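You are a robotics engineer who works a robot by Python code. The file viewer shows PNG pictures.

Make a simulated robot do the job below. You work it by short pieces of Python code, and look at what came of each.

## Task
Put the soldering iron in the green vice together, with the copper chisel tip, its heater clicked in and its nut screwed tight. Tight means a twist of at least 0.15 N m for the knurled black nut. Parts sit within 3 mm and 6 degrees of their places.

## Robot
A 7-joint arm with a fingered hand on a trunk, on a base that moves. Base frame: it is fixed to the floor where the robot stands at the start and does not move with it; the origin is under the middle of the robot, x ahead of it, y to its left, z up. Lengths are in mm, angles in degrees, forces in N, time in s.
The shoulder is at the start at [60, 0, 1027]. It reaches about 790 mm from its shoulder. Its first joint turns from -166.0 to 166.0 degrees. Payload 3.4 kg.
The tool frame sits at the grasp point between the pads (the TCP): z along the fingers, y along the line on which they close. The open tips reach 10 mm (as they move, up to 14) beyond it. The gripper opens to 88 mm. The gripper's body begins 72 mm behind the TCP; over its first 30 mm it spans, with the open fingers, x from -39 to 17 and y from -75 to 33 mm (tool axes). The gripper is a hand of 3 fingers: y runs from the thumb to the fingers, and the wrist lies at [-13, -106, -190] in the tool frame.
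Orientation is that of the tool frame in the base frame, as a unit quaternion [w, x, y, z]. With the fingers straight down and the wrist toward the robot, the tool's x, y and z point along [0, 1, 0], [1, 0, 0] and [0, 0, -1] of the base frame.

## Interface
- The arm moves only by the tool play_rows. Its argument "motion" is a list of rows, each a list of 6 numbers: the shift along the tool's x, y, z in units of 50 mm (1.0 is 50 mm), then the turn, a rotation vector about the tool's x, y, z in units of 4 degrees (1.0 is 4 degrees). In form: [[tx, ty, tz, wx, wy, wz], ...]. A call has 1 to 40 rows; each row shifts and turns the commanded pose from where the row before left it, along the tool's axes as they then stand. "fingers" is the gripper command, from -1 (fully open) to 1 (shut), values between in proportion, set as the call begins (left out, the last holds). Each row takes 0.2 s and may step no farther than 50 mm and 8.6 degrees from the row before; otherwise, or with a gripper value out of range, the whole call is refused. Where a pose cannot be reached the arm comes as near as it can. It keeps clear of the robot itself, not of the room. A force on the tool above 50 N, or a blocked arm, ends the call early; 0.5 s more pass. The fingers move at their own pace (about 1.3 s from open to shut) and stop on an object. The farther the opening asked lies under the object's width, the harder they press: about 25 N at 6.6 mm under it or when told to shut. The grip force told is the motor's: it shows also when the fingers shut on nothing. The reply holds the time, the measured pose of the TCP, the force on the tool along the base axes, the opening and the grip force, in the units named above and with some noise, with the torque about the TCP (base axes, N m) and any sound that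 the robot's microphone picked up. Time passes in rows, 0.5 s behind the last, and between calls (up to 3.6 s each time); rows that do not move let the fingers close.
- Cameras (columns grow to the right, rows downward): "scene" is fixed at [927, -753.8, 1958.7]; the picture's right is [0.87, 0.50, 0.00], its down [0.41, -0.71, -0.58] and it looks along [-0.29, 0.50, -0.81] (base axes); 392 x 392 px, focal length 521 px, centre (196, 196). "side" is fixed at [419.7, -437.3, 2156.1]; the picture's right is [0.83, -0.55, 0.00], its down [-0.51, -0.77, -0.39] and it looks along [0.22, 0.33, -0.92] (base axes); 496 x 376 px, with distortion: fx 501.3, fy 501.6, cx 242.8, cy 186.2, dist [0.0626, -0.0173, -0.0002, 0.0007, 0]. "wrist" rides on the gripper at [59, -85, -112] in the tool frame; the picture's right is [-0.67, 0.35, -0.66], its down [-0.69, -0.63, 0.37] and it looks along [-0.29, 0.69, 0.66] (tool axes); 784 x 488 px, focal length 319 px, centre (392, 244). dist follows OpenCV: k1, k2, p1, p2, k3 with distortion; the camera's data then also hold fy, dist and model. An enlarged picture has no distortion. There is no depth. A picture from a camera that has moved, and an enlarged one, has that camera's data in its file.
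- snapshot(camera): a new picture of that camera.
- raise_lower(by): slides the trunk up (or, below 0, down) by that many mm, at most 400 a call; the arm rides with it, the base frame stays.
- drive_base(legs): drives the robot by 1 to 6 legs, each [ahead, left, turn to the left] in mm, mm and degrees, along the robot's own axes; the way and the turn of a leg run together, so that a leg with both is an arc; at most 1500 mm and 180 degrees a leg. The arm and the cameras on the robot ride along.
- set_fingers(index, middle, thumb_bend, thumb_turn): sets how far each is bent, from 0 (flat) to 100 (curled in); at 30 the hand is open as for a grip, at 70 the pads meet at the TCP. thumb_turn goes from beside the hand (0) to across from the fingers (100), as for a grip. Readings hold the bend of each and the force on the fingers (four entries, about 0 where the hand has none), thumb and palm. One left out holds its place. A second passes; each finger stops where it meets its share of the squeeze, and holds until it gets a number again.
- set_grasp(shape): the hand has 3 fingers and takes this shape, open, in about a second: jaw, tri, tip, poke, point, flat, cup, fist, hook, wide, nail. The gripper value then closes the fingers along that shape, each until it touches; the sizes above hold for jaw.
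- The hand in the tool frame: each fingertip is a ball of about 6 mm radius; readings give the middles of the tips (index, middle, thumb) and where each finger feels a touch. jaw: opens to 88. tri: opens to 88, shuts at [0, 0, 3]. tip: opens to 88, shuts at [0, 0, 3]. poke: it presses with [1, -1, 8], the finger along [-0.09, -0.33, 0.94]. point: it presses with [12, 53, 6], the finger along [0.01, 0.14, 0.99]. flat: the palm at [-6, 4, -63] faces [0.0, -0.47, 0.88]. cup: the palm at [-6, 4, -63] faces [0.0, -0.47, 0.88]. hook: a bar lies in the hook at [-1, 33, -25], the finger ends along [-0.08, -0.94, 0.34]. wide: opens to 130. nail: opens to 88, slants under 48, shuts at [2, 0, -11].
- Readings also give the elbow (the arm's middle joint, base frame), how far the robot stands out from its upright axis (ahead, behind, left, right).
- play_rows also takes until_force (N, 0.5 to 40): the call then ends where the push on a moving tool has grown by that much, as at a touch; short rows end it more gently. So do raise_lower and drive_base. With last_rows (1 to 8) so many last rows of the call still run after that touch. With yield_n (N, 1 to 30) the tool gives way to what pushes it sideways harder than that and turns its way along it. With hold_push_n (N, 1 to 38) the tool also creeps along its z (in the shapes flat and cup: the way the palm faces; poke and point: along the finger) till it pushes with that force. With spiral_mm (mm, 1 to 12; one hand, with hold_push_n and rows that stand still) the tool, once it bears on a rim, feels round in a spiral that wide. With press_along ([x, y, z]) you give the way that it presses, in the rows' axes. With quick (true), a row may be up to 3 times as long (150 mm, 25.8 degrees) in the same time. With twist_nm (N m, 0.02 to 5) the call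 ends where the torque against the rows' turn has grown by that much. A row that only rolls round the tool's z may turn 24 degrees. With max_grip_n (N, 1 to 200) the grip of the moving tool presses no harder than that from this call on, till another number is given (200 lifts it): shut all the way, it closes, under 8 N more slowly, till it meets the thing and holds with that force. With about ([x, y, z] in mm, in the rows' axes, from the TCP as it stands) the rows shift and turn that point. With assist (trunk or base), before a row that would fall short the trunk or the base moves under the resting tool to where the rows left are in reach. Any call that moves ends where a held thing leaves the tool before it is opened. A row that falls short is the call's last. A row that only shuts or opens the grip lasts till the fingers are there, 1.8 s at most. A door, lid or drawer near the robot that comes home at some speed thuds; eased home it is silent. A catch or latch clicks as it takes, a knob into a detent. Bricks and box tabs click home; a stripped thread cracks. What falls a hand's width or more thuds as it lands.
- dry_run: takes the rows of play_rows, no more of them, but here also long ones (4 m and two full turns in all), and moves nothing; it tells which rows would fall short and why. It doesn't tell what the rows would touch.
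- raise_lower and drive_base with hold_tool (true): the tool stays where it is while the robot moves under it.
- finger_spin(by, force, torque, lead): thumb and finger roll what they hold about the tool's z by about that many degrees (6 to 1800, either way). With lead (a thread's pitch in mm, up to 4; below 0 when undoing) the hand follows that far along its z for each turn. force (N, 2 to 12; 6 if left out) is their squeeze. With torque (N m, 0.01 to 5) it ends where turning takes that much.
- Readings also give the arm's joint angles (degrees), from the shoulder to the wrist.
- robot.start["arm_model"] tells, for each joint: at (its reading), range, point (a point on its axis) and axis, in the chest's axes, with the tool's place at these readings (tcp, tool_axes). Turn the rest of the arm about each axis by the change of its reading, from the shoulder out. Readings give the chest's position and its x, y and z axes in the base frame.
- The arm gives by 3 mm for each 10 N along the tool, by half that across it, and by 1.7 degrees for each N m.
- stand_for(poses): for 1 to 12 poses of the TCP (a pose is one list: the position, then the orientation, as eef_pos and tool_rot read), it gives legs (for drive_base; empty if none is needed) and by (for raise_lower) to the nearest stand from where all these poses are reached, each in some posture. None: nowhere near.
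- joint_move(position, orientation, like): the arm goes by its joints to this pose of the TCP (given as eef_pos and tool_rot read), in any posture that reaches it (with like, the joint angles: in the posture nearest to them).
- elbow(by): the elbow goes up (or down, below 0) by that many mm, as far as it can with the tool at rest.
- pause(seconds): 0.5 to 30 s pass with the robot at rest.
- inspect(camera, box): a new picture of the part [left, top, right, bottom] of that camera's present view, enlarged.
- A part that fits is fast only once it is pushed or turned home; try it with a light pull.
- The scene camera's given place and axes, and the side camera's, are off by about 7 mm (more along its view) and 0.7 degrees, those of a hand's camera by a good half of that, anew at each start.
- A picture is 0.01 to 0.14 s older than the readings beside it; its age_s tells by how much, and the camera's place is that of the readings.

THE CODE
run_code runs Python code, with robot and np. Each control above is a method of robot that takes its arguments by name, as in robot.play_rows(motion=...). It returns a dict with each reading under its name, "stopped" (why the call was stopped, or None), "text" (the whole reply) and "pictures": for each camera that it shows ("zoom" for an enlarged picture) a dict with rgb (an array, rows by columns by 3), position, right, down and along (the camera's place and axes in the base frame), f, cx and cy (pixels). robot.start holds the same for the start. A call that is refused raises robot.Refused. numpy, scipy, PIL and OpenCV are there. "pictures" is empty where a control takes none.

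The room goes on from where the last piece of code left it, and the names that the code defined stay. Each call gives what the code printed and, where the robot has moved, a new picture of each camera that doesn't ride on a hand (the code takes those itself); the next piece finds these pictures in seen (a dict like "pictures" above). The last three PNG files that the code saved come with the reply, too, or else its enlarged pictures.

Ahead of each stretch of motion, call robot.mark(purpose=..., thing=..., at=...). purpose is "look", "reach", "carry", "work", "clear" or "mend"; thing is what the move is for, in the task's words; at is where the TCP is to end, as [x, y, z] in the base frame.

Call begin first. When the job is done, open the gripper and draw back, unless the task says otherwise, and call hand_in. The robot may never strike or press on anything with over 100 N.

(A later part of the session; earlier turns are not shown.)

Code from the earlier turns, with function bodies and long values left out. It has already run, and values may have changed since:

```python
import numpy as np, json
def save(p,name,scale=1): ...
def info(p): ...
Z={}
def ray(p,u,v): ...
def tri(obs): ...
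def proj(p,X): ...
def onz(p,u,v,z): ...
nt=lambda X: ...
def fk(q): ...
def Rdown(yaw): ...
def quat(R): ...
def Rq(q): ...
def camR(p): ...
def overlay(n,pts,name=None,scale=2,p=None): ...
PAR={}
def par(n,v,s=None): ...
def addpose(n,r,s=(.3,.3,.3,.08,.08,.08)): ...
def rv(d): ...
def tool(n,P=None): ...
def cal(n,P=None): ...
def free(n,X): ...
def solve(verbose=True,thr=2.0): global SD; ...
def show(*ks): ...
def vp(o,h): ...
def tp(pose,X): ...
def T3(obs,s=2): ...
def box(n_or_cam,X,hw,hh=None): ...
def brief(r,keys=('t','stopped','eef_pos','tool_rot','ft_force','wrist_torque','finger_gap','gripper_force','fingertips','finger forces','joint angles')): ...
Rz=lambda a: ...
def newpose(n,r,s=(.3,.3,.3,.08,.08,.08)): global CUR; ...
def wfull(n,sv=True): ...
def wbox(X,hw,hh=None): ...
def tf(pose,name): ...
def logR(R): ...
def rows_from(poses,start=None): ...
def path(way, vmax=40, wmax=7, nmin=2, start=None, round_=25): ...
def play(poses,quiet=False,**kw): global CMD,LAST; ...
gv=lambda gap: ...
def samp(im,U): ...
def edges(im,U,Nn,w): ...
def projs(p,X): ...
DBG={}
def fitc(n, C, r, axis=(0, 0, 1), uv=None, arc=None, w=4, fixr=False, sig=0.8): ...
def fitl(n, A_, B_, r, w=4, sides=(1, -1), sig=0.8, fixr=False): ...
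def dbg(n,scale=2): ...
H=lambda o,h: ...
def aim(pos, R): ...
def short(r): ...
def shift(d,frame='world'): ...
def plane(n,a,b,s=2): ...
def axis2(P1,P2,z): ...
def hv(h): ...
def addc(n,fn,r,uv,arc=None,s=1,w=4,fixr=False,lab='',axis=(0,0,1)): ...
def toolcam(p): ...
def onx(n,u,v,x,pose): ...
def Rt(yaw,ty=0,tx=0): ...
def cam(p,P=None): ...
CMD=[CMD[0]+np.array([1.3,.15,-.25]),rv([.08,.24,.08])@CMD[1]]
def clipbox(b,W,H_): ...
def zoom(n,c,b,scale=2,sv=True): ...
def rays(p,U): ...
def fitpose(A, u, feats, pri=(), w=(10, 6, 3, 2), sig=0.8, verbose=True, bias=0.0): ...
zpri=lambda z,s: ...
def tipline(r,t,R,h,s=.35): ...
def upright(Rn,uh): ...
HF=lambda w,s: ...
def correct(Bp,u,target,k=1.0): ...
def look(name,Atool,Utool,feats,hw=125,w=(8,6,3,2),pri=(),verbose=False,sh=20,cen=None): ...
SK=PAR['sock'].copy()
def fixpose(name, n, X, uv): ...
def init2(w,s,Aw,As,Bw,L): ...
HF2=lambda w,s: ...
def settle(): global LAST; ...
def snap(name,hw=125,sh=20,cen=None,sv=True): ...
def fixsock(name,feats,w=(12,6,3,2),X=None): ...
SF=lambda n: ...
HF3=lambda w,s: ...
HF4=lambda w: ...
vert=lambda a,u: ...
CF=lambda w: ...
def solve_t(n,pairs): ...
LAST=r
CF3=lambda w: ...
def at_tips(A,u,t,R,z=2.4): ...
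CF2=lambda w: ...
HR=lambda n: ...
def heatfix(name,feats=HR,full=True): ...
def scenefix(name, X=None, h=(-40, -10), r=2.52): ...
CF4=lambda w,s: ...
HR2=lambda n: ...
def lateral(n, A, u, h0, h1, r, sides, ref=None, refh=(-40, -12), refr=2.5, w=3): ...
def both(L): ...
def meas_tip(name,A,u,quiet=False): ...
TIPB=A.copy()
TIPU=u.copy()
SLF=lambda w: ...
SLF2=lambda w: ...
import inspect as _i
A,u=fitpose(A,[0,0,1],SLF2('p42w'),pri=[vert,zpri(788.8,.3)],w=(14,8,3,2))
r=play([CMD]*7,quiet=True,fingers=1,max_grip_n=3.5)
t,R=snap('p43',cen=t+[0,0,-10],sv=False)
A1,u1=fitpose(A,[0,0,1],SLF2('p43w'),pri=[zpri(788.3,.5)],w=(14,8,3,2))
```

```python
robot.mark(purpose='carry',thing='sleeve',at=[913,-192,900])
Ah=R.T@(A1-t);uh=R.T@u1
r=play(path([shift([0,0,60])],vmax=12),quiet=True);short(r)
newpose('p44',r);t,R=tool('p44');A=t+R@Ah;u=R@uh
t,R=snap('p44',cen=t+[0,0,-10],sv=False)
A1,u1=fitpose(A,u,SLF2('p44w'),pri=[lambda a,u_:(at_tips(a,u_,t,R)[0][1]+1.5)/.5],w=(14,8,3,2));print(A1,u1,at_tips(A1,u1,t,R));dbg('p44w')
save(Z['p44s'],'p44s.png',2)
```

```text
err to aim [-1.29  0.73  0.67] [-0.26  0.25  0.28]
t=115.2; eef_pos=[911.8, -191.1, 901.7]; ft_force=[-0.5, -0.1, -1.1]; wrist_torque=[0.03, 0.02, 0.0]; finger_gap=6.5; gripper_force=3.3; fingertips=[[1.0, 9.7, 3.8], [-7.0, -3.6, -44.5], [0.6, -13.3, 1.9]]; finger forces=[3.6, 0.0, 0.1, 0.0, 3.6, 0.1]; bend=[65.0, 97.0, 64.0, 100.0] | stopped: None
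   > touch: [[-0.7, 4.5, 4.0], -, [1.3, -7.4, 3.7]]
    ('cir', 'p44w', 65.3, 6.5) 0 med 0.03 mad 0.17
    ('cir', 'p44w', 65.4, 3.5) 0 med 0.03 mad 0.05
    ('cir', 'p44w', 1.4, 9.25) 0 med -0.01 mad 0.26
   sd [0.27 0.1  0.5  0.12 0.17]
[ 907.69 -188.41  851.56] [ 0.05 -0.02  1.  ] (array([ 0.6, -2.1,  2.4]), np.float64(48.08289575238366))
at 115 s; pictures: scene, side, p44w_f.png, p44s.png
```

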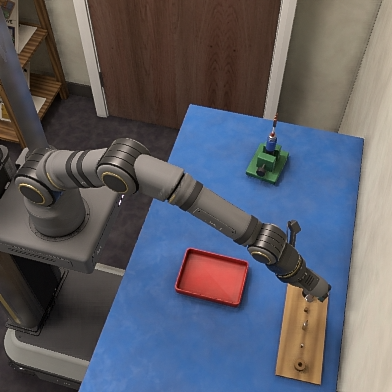

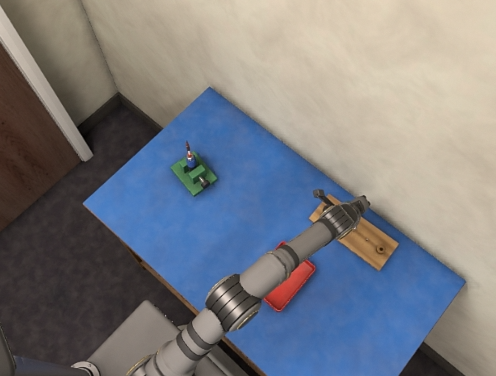

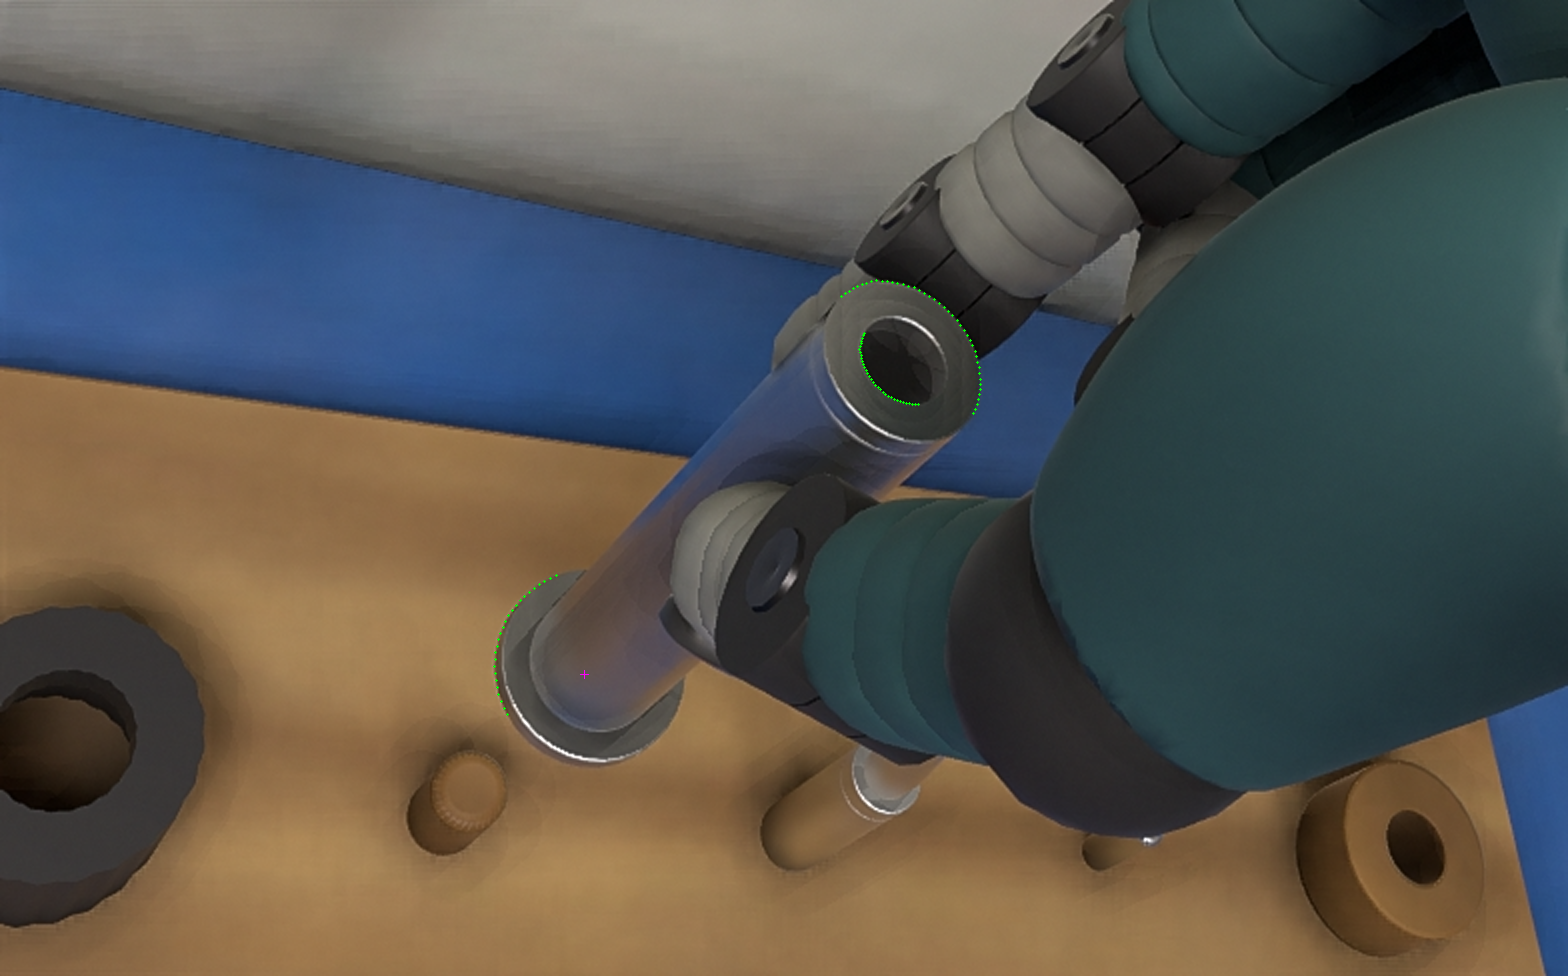

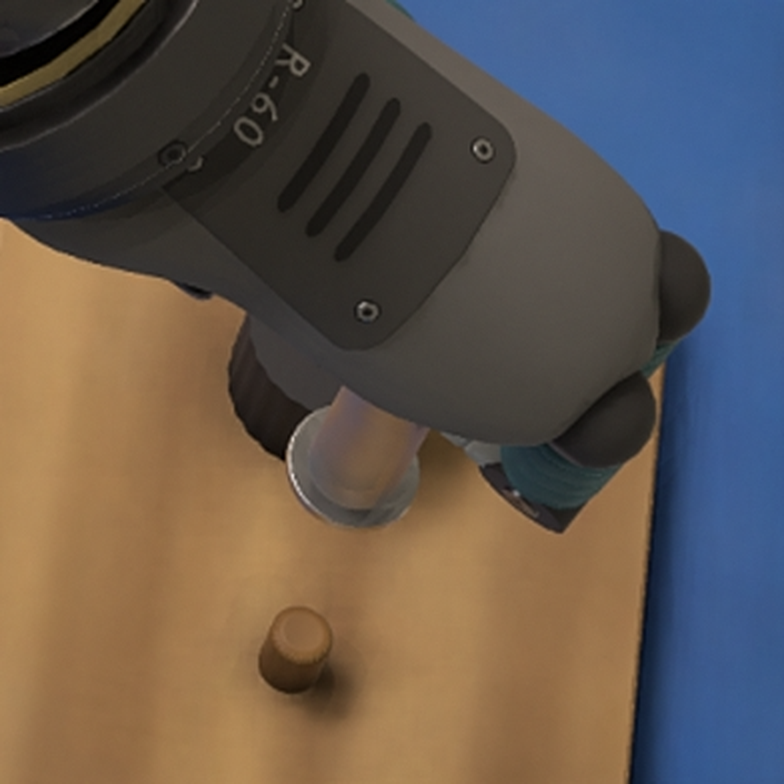

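```python
Ah=R.T@(A1-t);uh=R.T@u1
RV=upright(Rt(20,17),uh);tgt=np.array([641.0,170.6,1003.0]);P=tgt-RV@Ah
Rm=rv(logR(RV@CMD[1].T)*.3)@CMD[1]
way=[(np.array([860,-110,985.]),Rm),(P+[40,-65,16],RV),(P,RV)]
ps=path(way,vmax=36,wmax=6,round_=35)
print(P,len(ps));d=robot.dry_run(motion=rows_from(ps));print(d['text'])
print(np.array([p+Rr@Ah for p,Rr in ps]))
```

```text
[ 643.3   170.12 1053.32] 19
every row is in reach
fingertips at the last pose, as now bent (base frame): [[650.0, 176.0, 1049.0], [645.0, 152.0, 1094.0], [630.0, 167.0, 1050.0]]
[[ 907.7  -186.58  853.29]
 [ 903.18 -179.64  860.47]
 [ 895.64 -168.08  872.45]
 [ 885.09 -151.88  889.23]
 [ 871.63 -131.21  910.64]
 [ 855.74 -108.38  930.45]
 [ 836.63  -83.83  944.24]
 [ 815.56  -58.23  954.39]
 [ 794.49  -32.62  964.49]
 [ 773.42   -7.    974.6 ]
 [ 752.36   18.63  984.71]
 [ 731.31   44.26  994.82]
 [ 710.27   69.9  1004.93]
 [ 689.56   95.91 1013.25]
 [ 671.35  121.79 1014.03]
 [ 657.97  143.03 1009.79]
 [ 648.54  158.35 1006.02]
 [ 642.89  167.54 1003.75]
 [ 641.    170.6  1003.  ]]
at 115 s; pictures: scene, side
```

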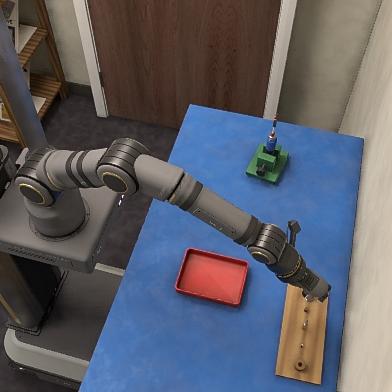

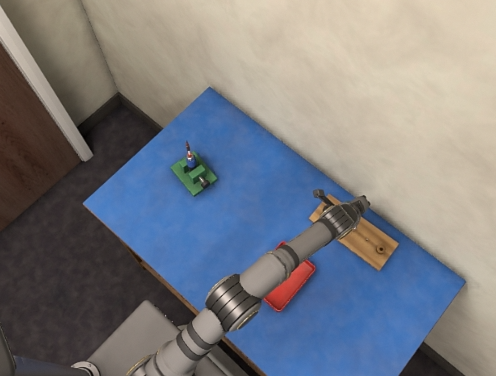

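```python
robot.mark(purpose='carry',thing='sleeve',at=[float(x) for x in P])
r=play(ps,quiet=True);short(r)
newpose('p45',r);t,R=tool('p45');A=t+R@Ah;u=R@uh;print(A,u)
wfull('wf_p45',False);zoom('p45w','wrist',wbox(t+[0,0,-35],150));zoom('p45s','scene',box('scene',t+[0,0,-65],34))
```

```text
err to aim [-0.9   0.88 -0.02] [-0.05  0.29  0.21]
t=119.8; eef_pos=[642.4, 171.0, 1053.3]; ft_force=[0.8, -0.4, 0.0]; wrist_torque=[0.0, -0.02, 0.01]; finger_gap=6.5; gripper_force=3.3; fingertips=[[1.0, 9.7, 3.8], [-7.0, -3.6, -44.5], [0.6, -13.3, 1.9]]; finger forces=[3.6, 0.0, 0.0, 0.0, 3.5, 0.0]; bend=[65.0, 97.0, 64.0, 100.0] | stopped: None
   > touch: [[-0.2, 5.3, 4.2], -, [1.1, -8.7, 3.4]]
[ 639.84  171.42 1002.99] [0.01 0.   1.  ]
at 120 s; pictures: scene, side, p45w.png, p45s.png
```

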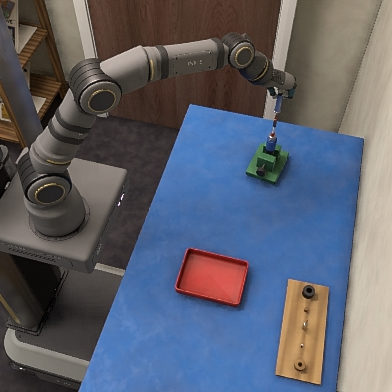

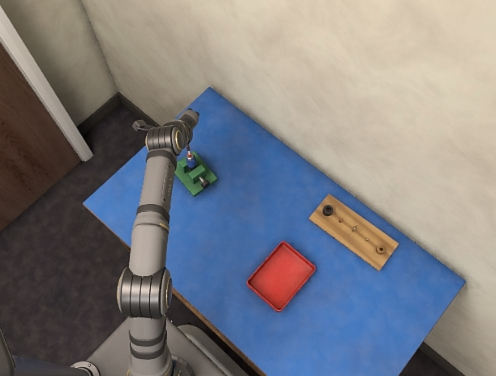

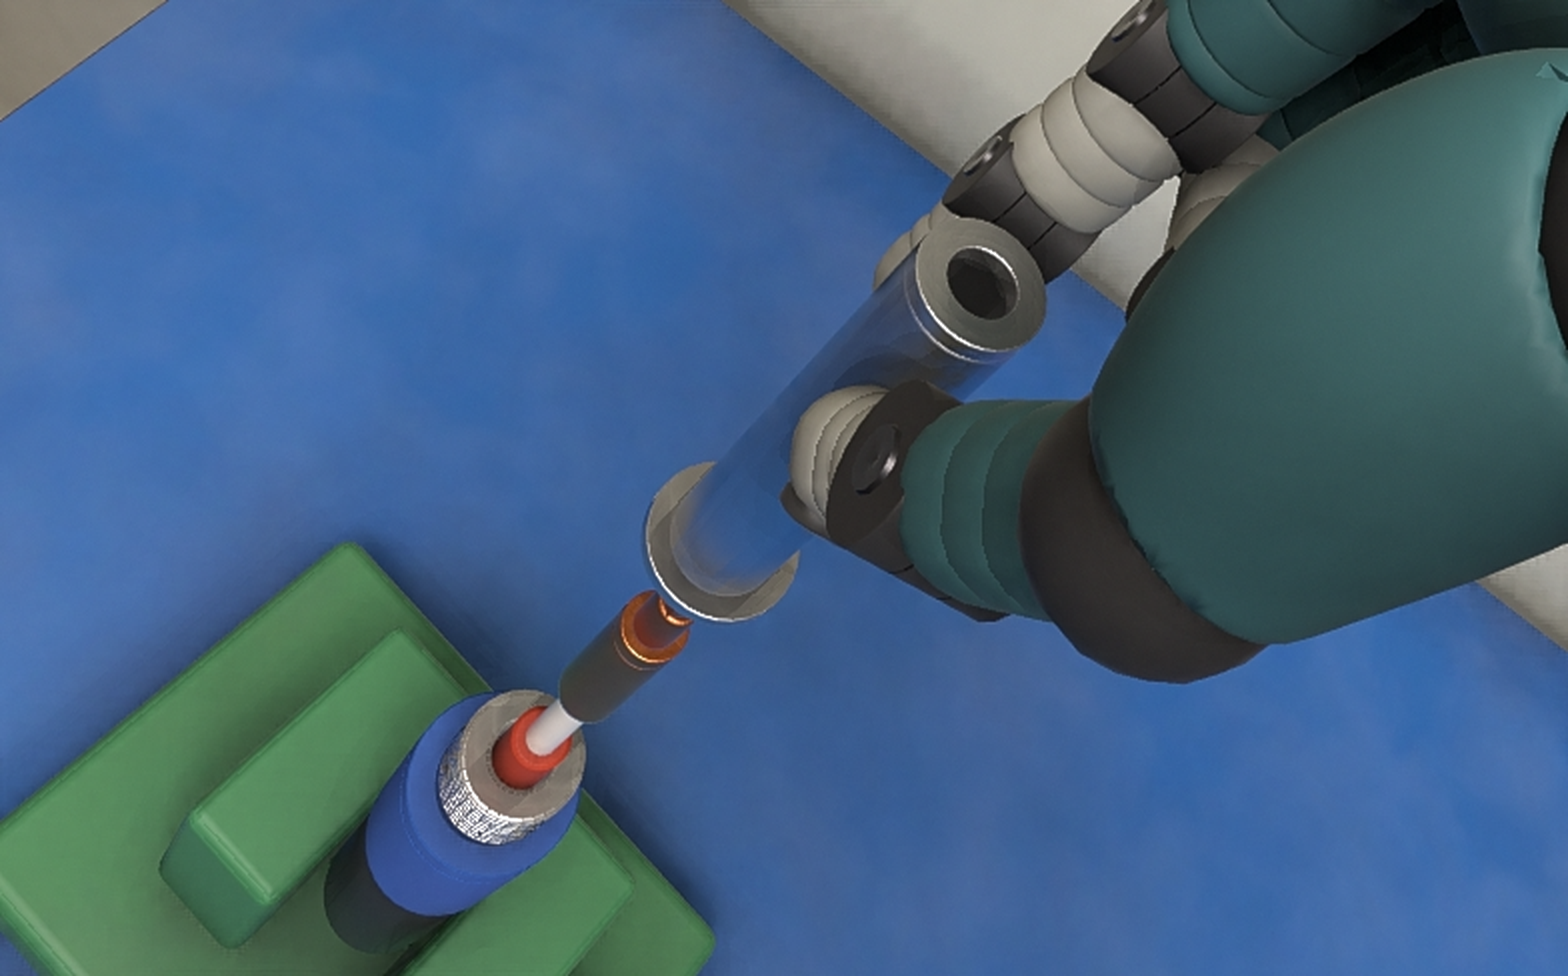

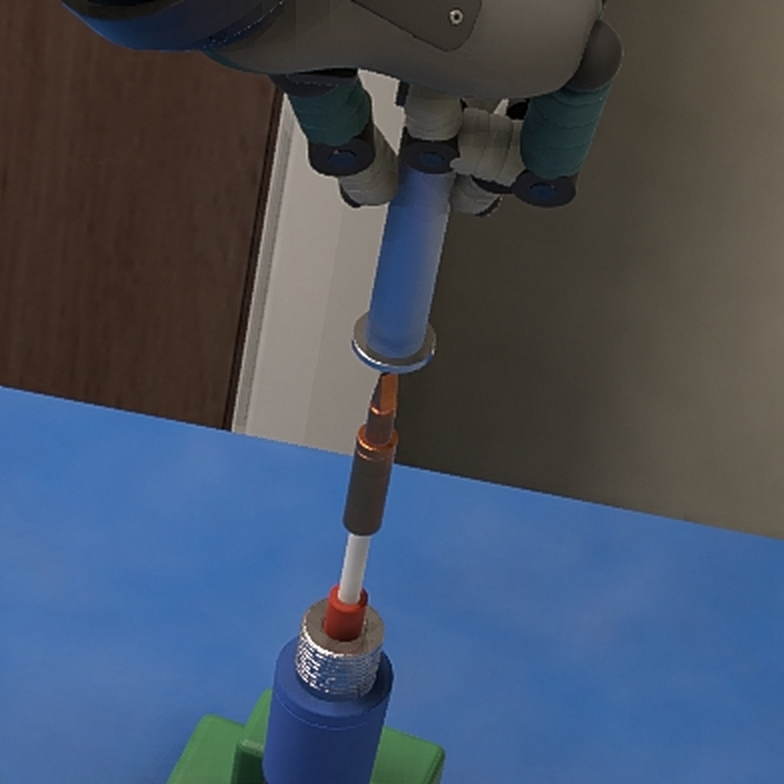

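```python
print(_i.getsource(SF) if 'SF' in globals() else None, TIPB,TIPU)
def latref(n,segs,w=4):
    # plane through the camera and the iron's axis, from several known cylinders
    p=cal(n);pts=[]
    for h0,h1,r in segs:
        a,b,rr,e=fitl(n,SK+[0,0,h0],SK+[0,0,h1],r,w=w);pts.append((a+b)/2);print('   ref',h0,h1,'r %.2f e %.2f'%(rr,e),(a+b)/2-proj(p,SK+[0,0,(h0+h1)/2]))
    return pts
for n in('p45w','p45s'):
    latref(n,[(38,58,4.4),(14,26,2.5)],w=8 if n[-1]=='w' else 4);dbg(n)
```

```text
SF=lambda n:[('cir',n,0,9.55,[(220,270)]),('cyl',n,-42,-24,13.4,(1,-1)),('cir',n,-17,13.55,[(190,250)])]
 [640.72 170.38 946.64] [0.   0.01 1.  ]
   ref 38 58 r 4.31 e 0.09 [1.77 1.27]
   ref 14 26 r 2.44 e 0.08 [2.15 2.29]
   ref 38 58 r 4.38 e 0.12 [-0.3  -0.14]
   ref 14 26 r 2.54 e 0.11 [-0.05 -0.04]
at 120 s; pictures: p45w_f.png, p45s_f.png
```

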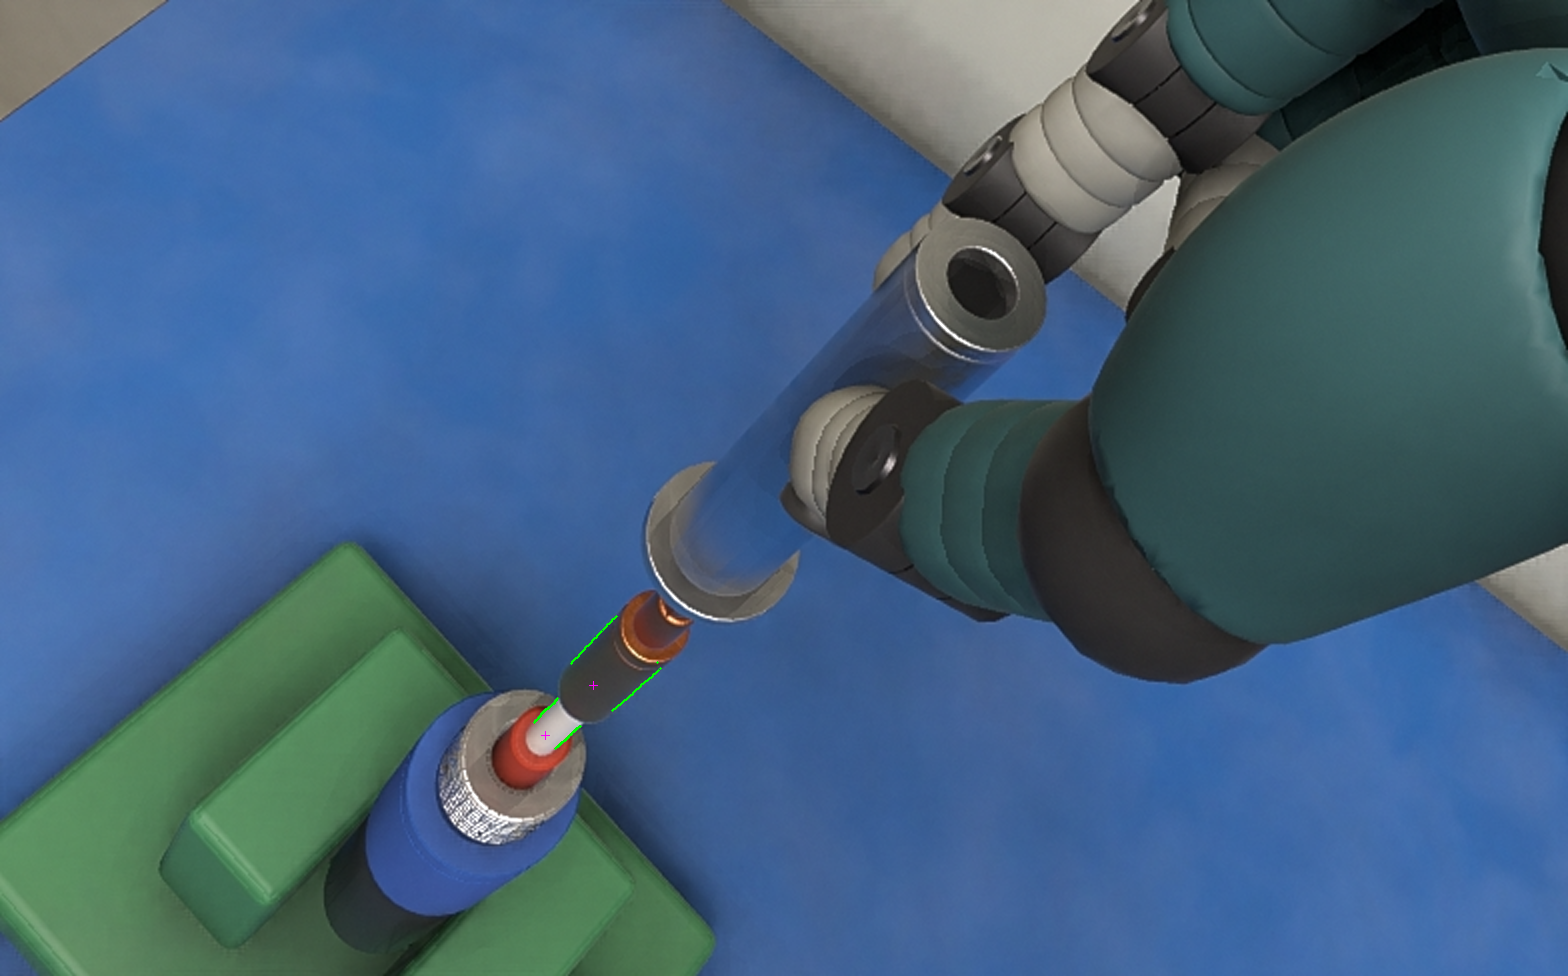

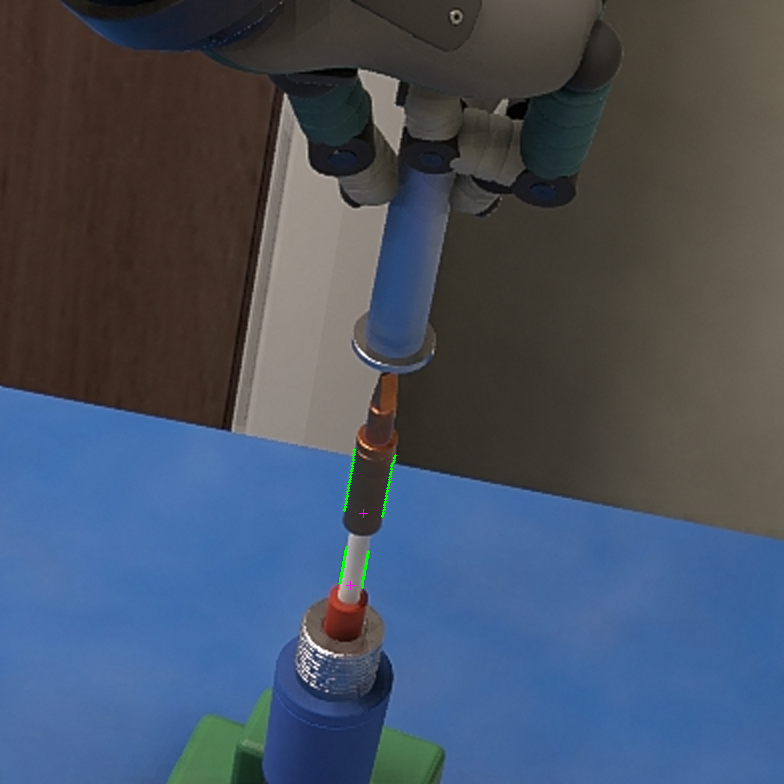

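```python
def tipfix(name,segs=((38,58,4.35),(14,26,2.5))):
    for n in(name+'w',name+'s'):
        p=cal(n);ds=[]
        for h0,h1,r_ in segs:
            a,b,rr,e=fitl(n,SK+[0,0,h0],SK+[0,0,h1],r_,w=8 if n[-1]=='w' else 4);ds.append((a+b)/2-proj(p,SK+[0,0,(h0+h1)/2]))
        d=np.mean(ds,0)
        if n[-1]=='s': Z[n]['cx']+=d[0];Z[n]['cy']+=d[1]
        else:
            X=SK+[0,0,np.mean(segs,0)[:2].mean()];dep=(X-p['position'])@p['along'];dd=(p['right']*d[0]+p['down']*d[1])*dep/p['f'];PAR['pose_'+name][:3]-=dd;print('pose fix',-dd)
        DBG.pop(n,None)
tipfix('p45');t,R=tool('p45');A=t+R@Ah;u=R@uh
SL3=lambda n:[('cir',n+'w',65.3,6.5,[(225,40)]),('cir',n+'w',65.4,3.5,[(70,215)]),('cir',n+'w',1.4,9.25,[(190,250),(10,60)]),('cyl',n+'s',10,38,6.5,(1,-1))]
A1,u1=fitpose(A,u,SL3('p45'),pri=[lambda a,u_:(at_tips(a,u_,t,R)[0][1]+1.8)/.5],w=(10,6,3,2));print(A,u,A1,u1,at_tips(A1,u1,t,R));dbg('p45w');dbg('p45s')
```

```text
pose fix [-0.14  0.72  0.03]
    ('cir', 'p45w', 65.3, 6.5) 0 med -0.06 mad 0.09
    ('cir', 'p45w', 65.4, 3.5) 0 med -0.09 mad 0.10
    ('cir', 'p45w', 1.4, 9.25) 0 med -0.21 mad 0.16
    ('cyl', 'p45s', 10, 38) 1 med -0.01 mad 0.12
    ('cyl', 'p45s', 10, 38) -1 med -0.01 mad 0.08
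   sd [0.09 0.07 0.16 0.08 0.18]
[ 639.7   172.14 1003.02] [0.01 0.   1.  ] [ 640.09  172.15 1002.92] [0. 0. 1.] (array([ 0.65, -1.83,  2.4 ]), np.float64(48.20623602433572))
at 120 s; pictures: p45w_f.png, p45s_f.png
```

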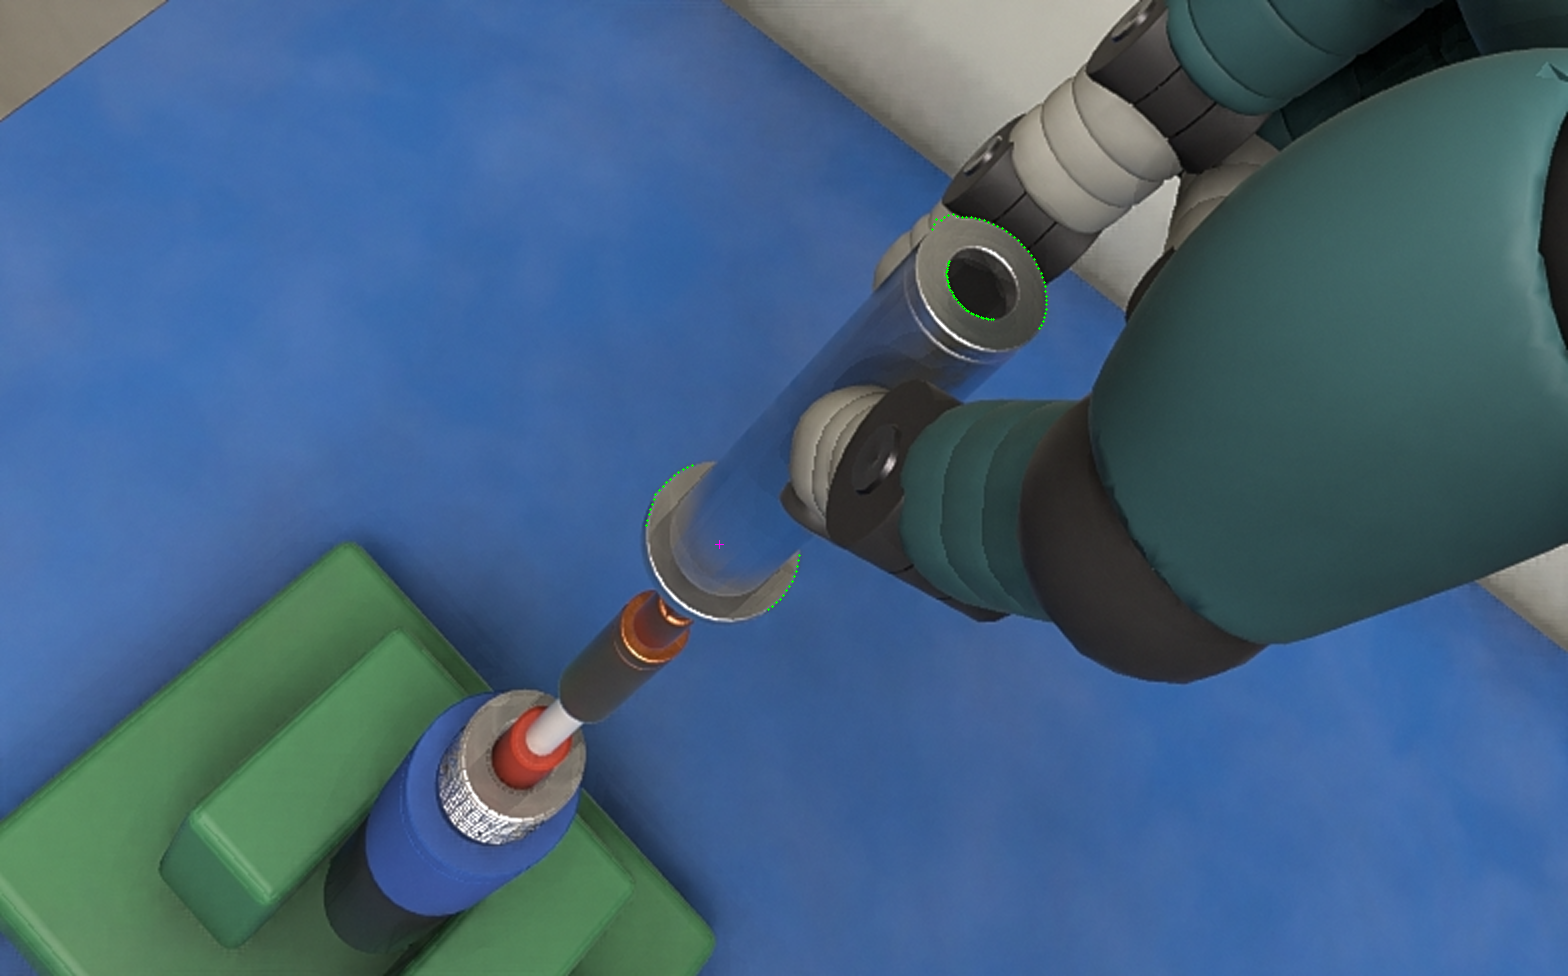

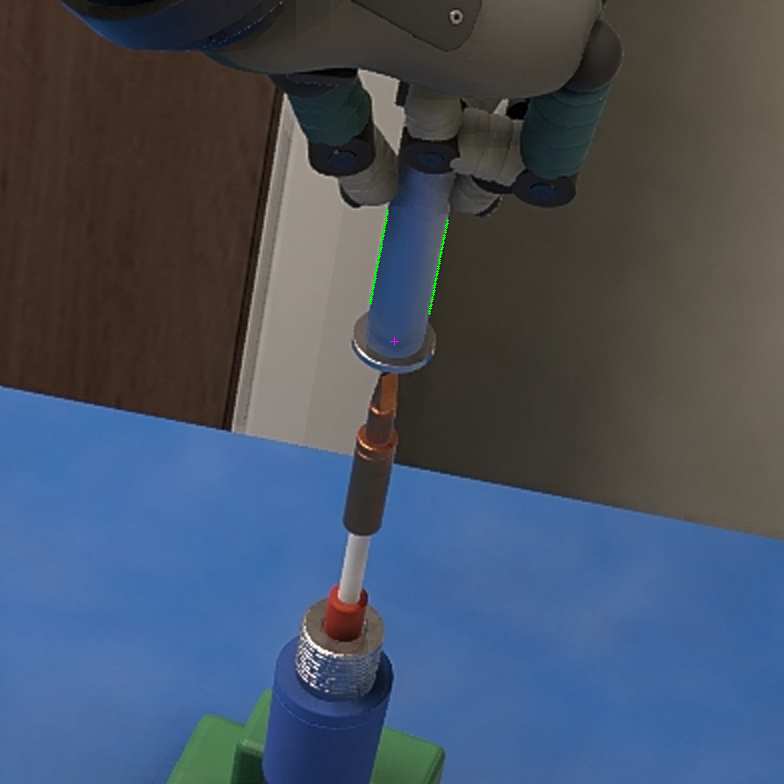

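```python
Ah=R.T@(A1-t);uh=R.T@u1
robot.mark(purpose='carry',thing='sleeve',at=[644.2,168.5,962])
p1=CMD[0]+[0.9,-1.7,-6];p2=p1+[0,0,-19]
r=play(path([(p1,CMD[1]),(p2,CMD[1])],vmax=6,round_=3),quiet=True);short(r)
def slvlook(name,sv=False,pr=-1.8):
    newpose(name,LAST);t,R=tool(name);wfull('wf_'+name,False)
    zoom(name+'w','wrist',wbox(t+[0,0,-35],150),sv=sv);zoom(name+'s','scene',box('scene',t+[0,0,-50],30),sv=sv);return t,R
t,R=slvlook('p46');tipfix('p46',((36,46,4.35),(14,26,2.5)));t,R=tool('p46');A=t+R@Ah;u=R@uh
A1,u1=fitpose(A,u,SL3('p46'),pri=[lambda a,u_:(at_tips(a,u_,t,R)[0][1]+1.8)/.5],w=(10,6,3,2));print(A,u,A1,u1,at_tips(A1,u1,t,R));dbg('p46w');dbg('p46s')
```

```text
err to aim [-0.6   0.28 -0.92] [-0.05  0.29  0.21]
t=121.4; eef_pos=[643.6, 168.7, 1027.4]; ft_force=[-0.6, -0.6, 0.6]; wrist_torque=[0.0, 0.04, 0.0]; finger_gap=6.5; gripper_force=3.3; fingertips=[[1.0, 9.7, 3.8], [-7.0, -3.6, -44.5], [0.6, -13.3, 1.9]]; finger forces=[3.6, 0.0, 0.0, 0.0, 3.6, 0.0]; bend=[65.0, 97.0, 64.0, 100.0] | stopped: None
   > touch: [[-0.5, 5.4, 4.3], -, [0.8, -7.7, 2.7]]
pose fix [-0.12  0.73  0.05]
    ('cir', 'p46w', 65.3, 6.5) 0 med 0.07 mad 0.11
    ('cir', 'p46w', 65.4, 3.5) 0 med 0.07 mad 0.09
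    ('cir', 'p46w', 1.4, 9.25) 0 med -0.11 mad 0.05
    ('cyl', 'p46s', 10, 38) 1 med 0.00 mad 0.09
    ('cyl', 'p46s', 10, 38) -1 med 0.01 mad 0.09
   sd [0.08 0.06 0.15 0.08 0.17]
[641.3  169.86 977.04] [0. 0. 1.] [641.94 169.87 976.14] [0. 0. 1.] (array([ 0.42, -1.12,  2.4 ]), np.float64(49.07290327280025))
at 121 s; pictures: scene, side, p46w_f.png, p46s_f.png
```

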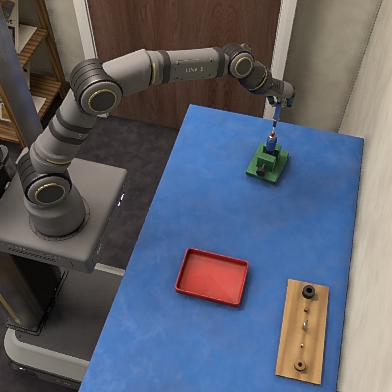

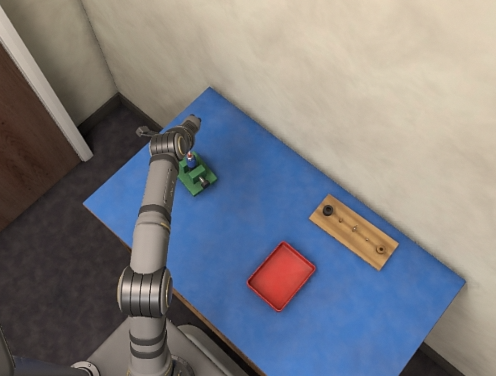

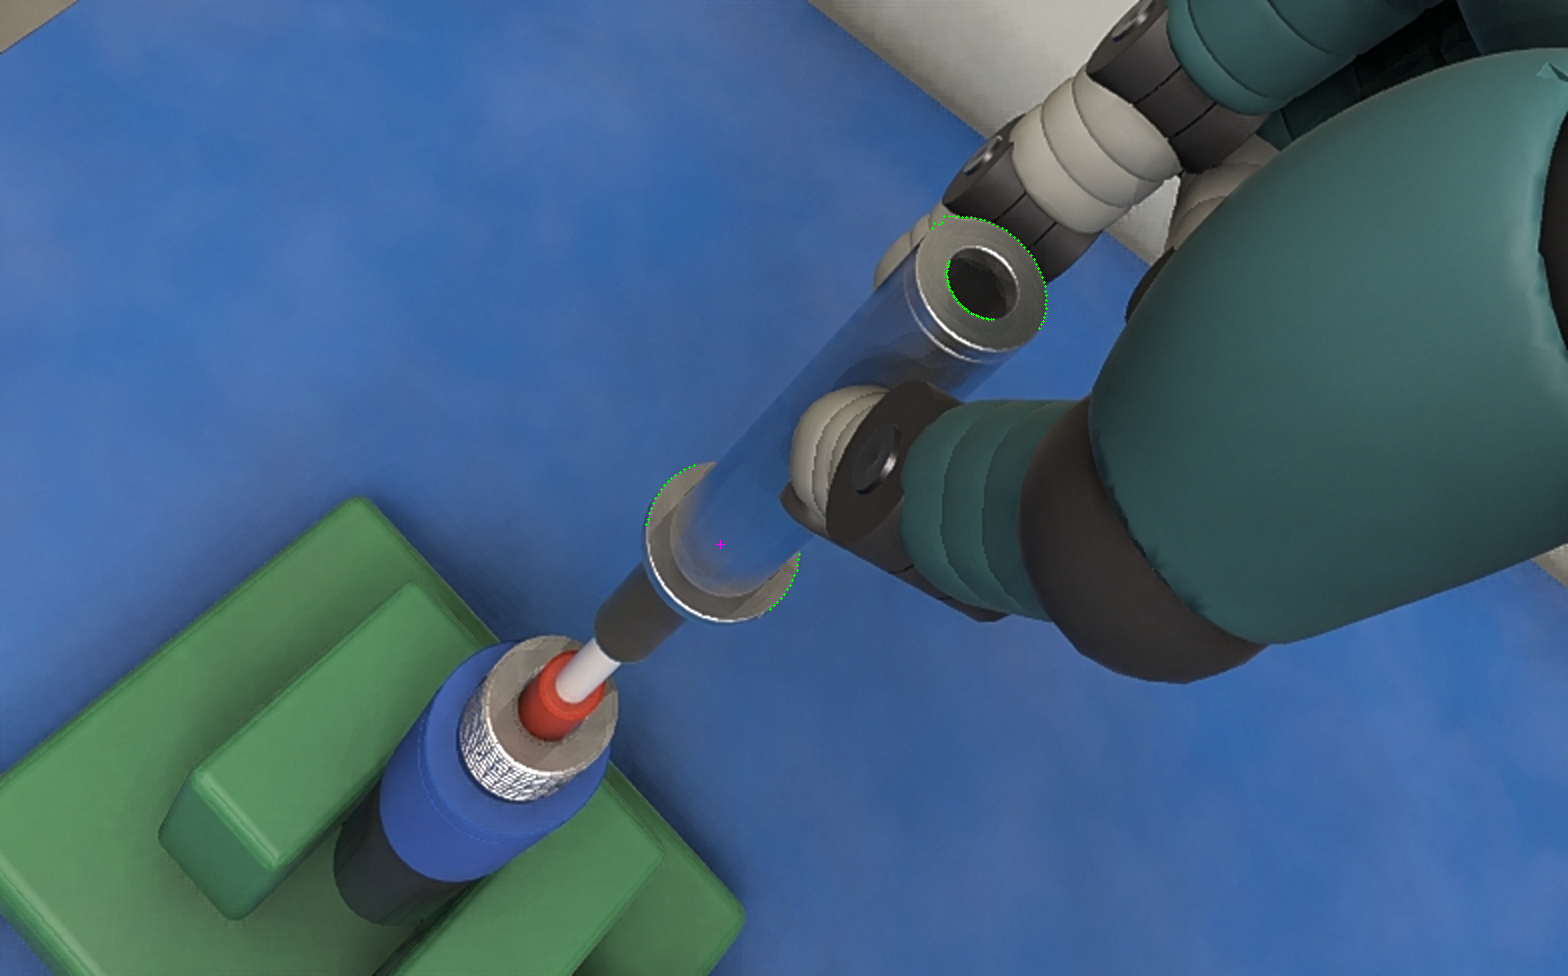

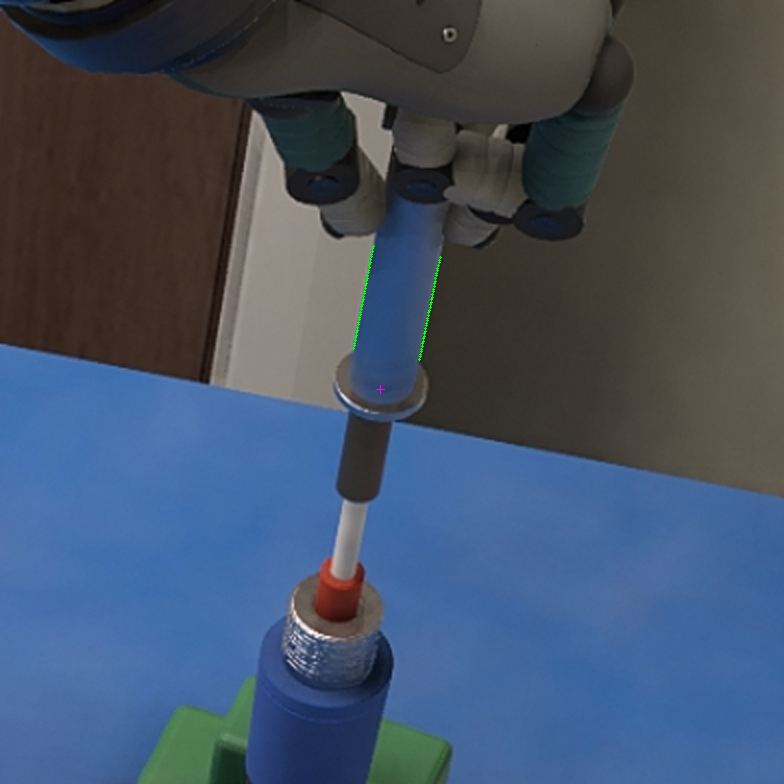

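```python
p1=CMD[0]+[-1.1,0.7,0];Rc=CMD[1]
ps=[(p1,Rc)]+[(p1+[0,0,-z],Rc) for z in (0.5,1.5,3,5,8,12,16,20,24,27,29)]
r=play(ps,quiet=True,until_force=2.5);short(r)
t,R=slvlook('p47');tipfix('p47',((13,22,2.5),));t,R=tool('p47');A=t+R@Ah;u=R@uh
A1,u1=fitpose(A,u,SL3('p47'),pri=[lambda a,u_:(at_tips(a,u_,t,R)[0][1]+1.6)/.5],w=(10,6,3,2));print(A,u,A1,u1,at_tips(A1,u1,t,R));dbg('p47w');dbg('p47s')
```

```text
err to aim [0.1  0.58 0.18] [-0.05  0.29  0.21]
t=124.3; eef_pos=[643.2, 169.7, 999.5]; ft_force=[-0.8, -0.4, -0.2]; wrist_torque=[0.02, 0.0, -0.02]; finger_gap=6.5; gripper_force=3.5; fingertips=[[1.0, 9.7, 3.8], [-7.0, -3.6, -44.5], [0.6, -13.3, 1.9]]; finger forces=[3.6, 0.1, 0.0, 0.1, 3.6, 0.1]; bend=[65.0, 97.0, 64.0, 100.0] | stopped: None
   > touch: [[-0.3, 5.4, 3.5], -, [0.7, -8.3, 3.4]]
pose fix [-0.05  0.2   0.  ]
    ('cir', 'p47w', 65.3, 6.5) 0 med -0.15 mad 0.08
    ('cir', 'p47w', 65.4, 3.5) 0 med -0.14 mad 0.11
    ('cir', 'p47w', 1.4, 9.25) 0 med -0.37 mad 0.29
    ('cyl', 'p47s', 10, 38) 1 med -0.01 mad 0.10
    ('cyl', 'p47s', 10, 38) -1 med -0.08 mad 0.10
   sd [0.09 0.09 0.17 0.09 0.19]
[640.98 170.33 949.09] [0. 0. 1.] [640.41 170.13 949.63] [0.   0.01 1.  ] (array([ 0.78, -2.28,  2.4 ]), np.float64(47.68717680577283))
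at 124 s; pictures: scene, side, p47w_f.png, p47s_f.png
```

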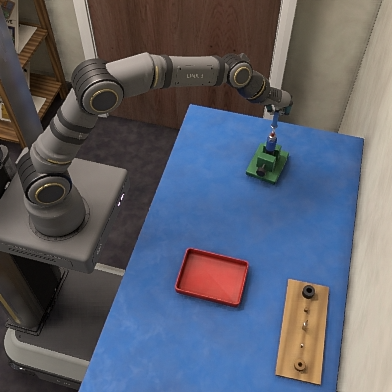

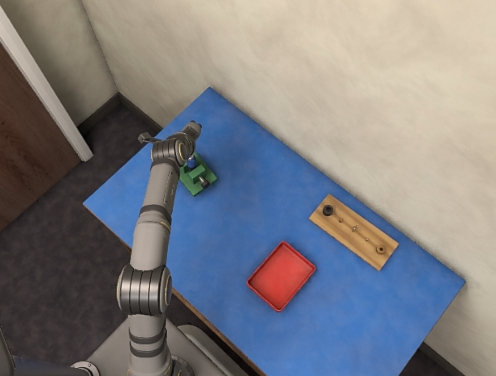

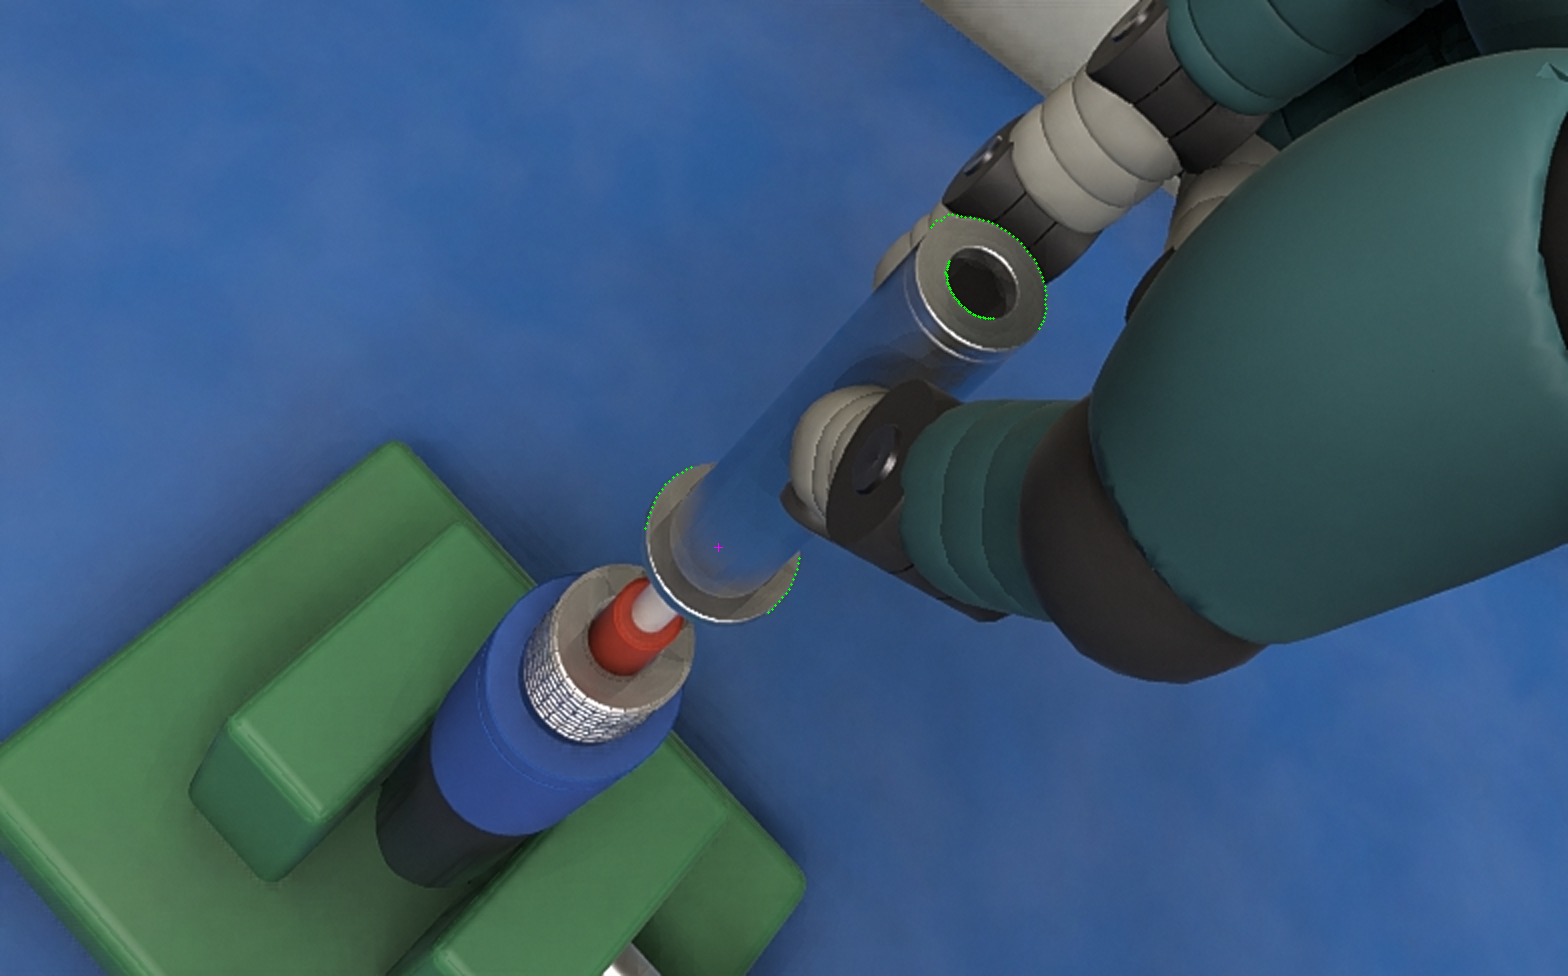

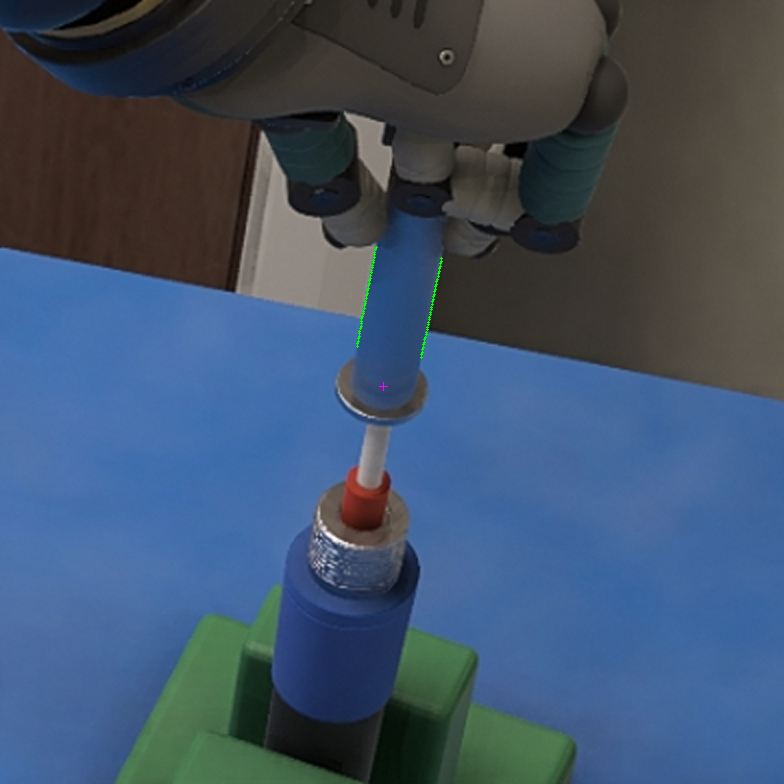

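```python
p1=CMD[0]+[0.2,0.1,0];Rc=CMD[1]
ps=[(p1+[0,0,-z],Rc) for z in (2,6,10,14,18,22,25,28,31,33.5,35.5,37,38,38.8,39.4)]
r=play(ps,quiet=True,until_force=2.2);short(r)
t,R=slvlook('p48');A=t+R@Ah;u=R@uh
A1,u1=fitpose(A,u,SL3('p48'),pri=[lambda a,u_:(at_tips(a,u_,t,R)[0][1]+1.6)/.5],w=(10,6,3,2));print(A,u,A1,u1,at_tips(A1,u1,t,R));dbg('p48w');dbg('p48s')
```

```text
err to aim [-0.9   0.28 10.88] [-0.05  0.29  0.21]
t=126.8; eef_pos=[642.4, 169.5, 970.8]; ft_force=[0.3, -1.3, 0.1]; wrist_torque=[-0.01, 0.0, 0.03]; finger_gap=6.5; gripper_force=2.9; fingertips=[[1.2, 7.8, 3.9], [-7.8, -3.1, -43.9], [0.6, -13.3, 1.9]]; finger forces=[4.2, 0.0, 0.1, 0.1, 4.2, 0.1]; bend=[66.0, 97.0, 64.0, 100.0] | stopped: stopped in row 10: the force on the tool changed by as much as was asked; the commanded pose now lies on the row's line, as far along as the tool got
   > touch: [[0.2, 3.0, 4.5], -, [1.1, -8.0, 3.4]]
   > stopped in row 10: the force on the tool changed by as much as was asked; the commanded pose now lies on the row's line, as far along as the tool got
    ('cir', 'p48w', 65.3, 6.5) 0 med 0.10 mad 0.15
    ('cir', 'p48w', 65.4, 3.5) 0 med 0.16 mad 0.06
    ('cir', 'p48w', 1.4, 9.25) 0 med -0.10 mad 0.06
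    ('cyl', 'p48s', 10, 38) 1 med -0.19 mad 0.09
    ('cyl', 'p48s', 10, 38) -1 med -0.17 mad 0.12
   sd [0.08 0.06 0.16 0.07 0.17]
[640.22 169.93 920.39] [0. 0. 1.] [640.84 169.69 920.66] [-0.    0.01  1.  ] (array([ 0.45, -1.53,  2.4 ]), np.float64(47.90044678395835))
at 127 s; pictures: scene, side, p48w_f.png, p48s_f.png
```

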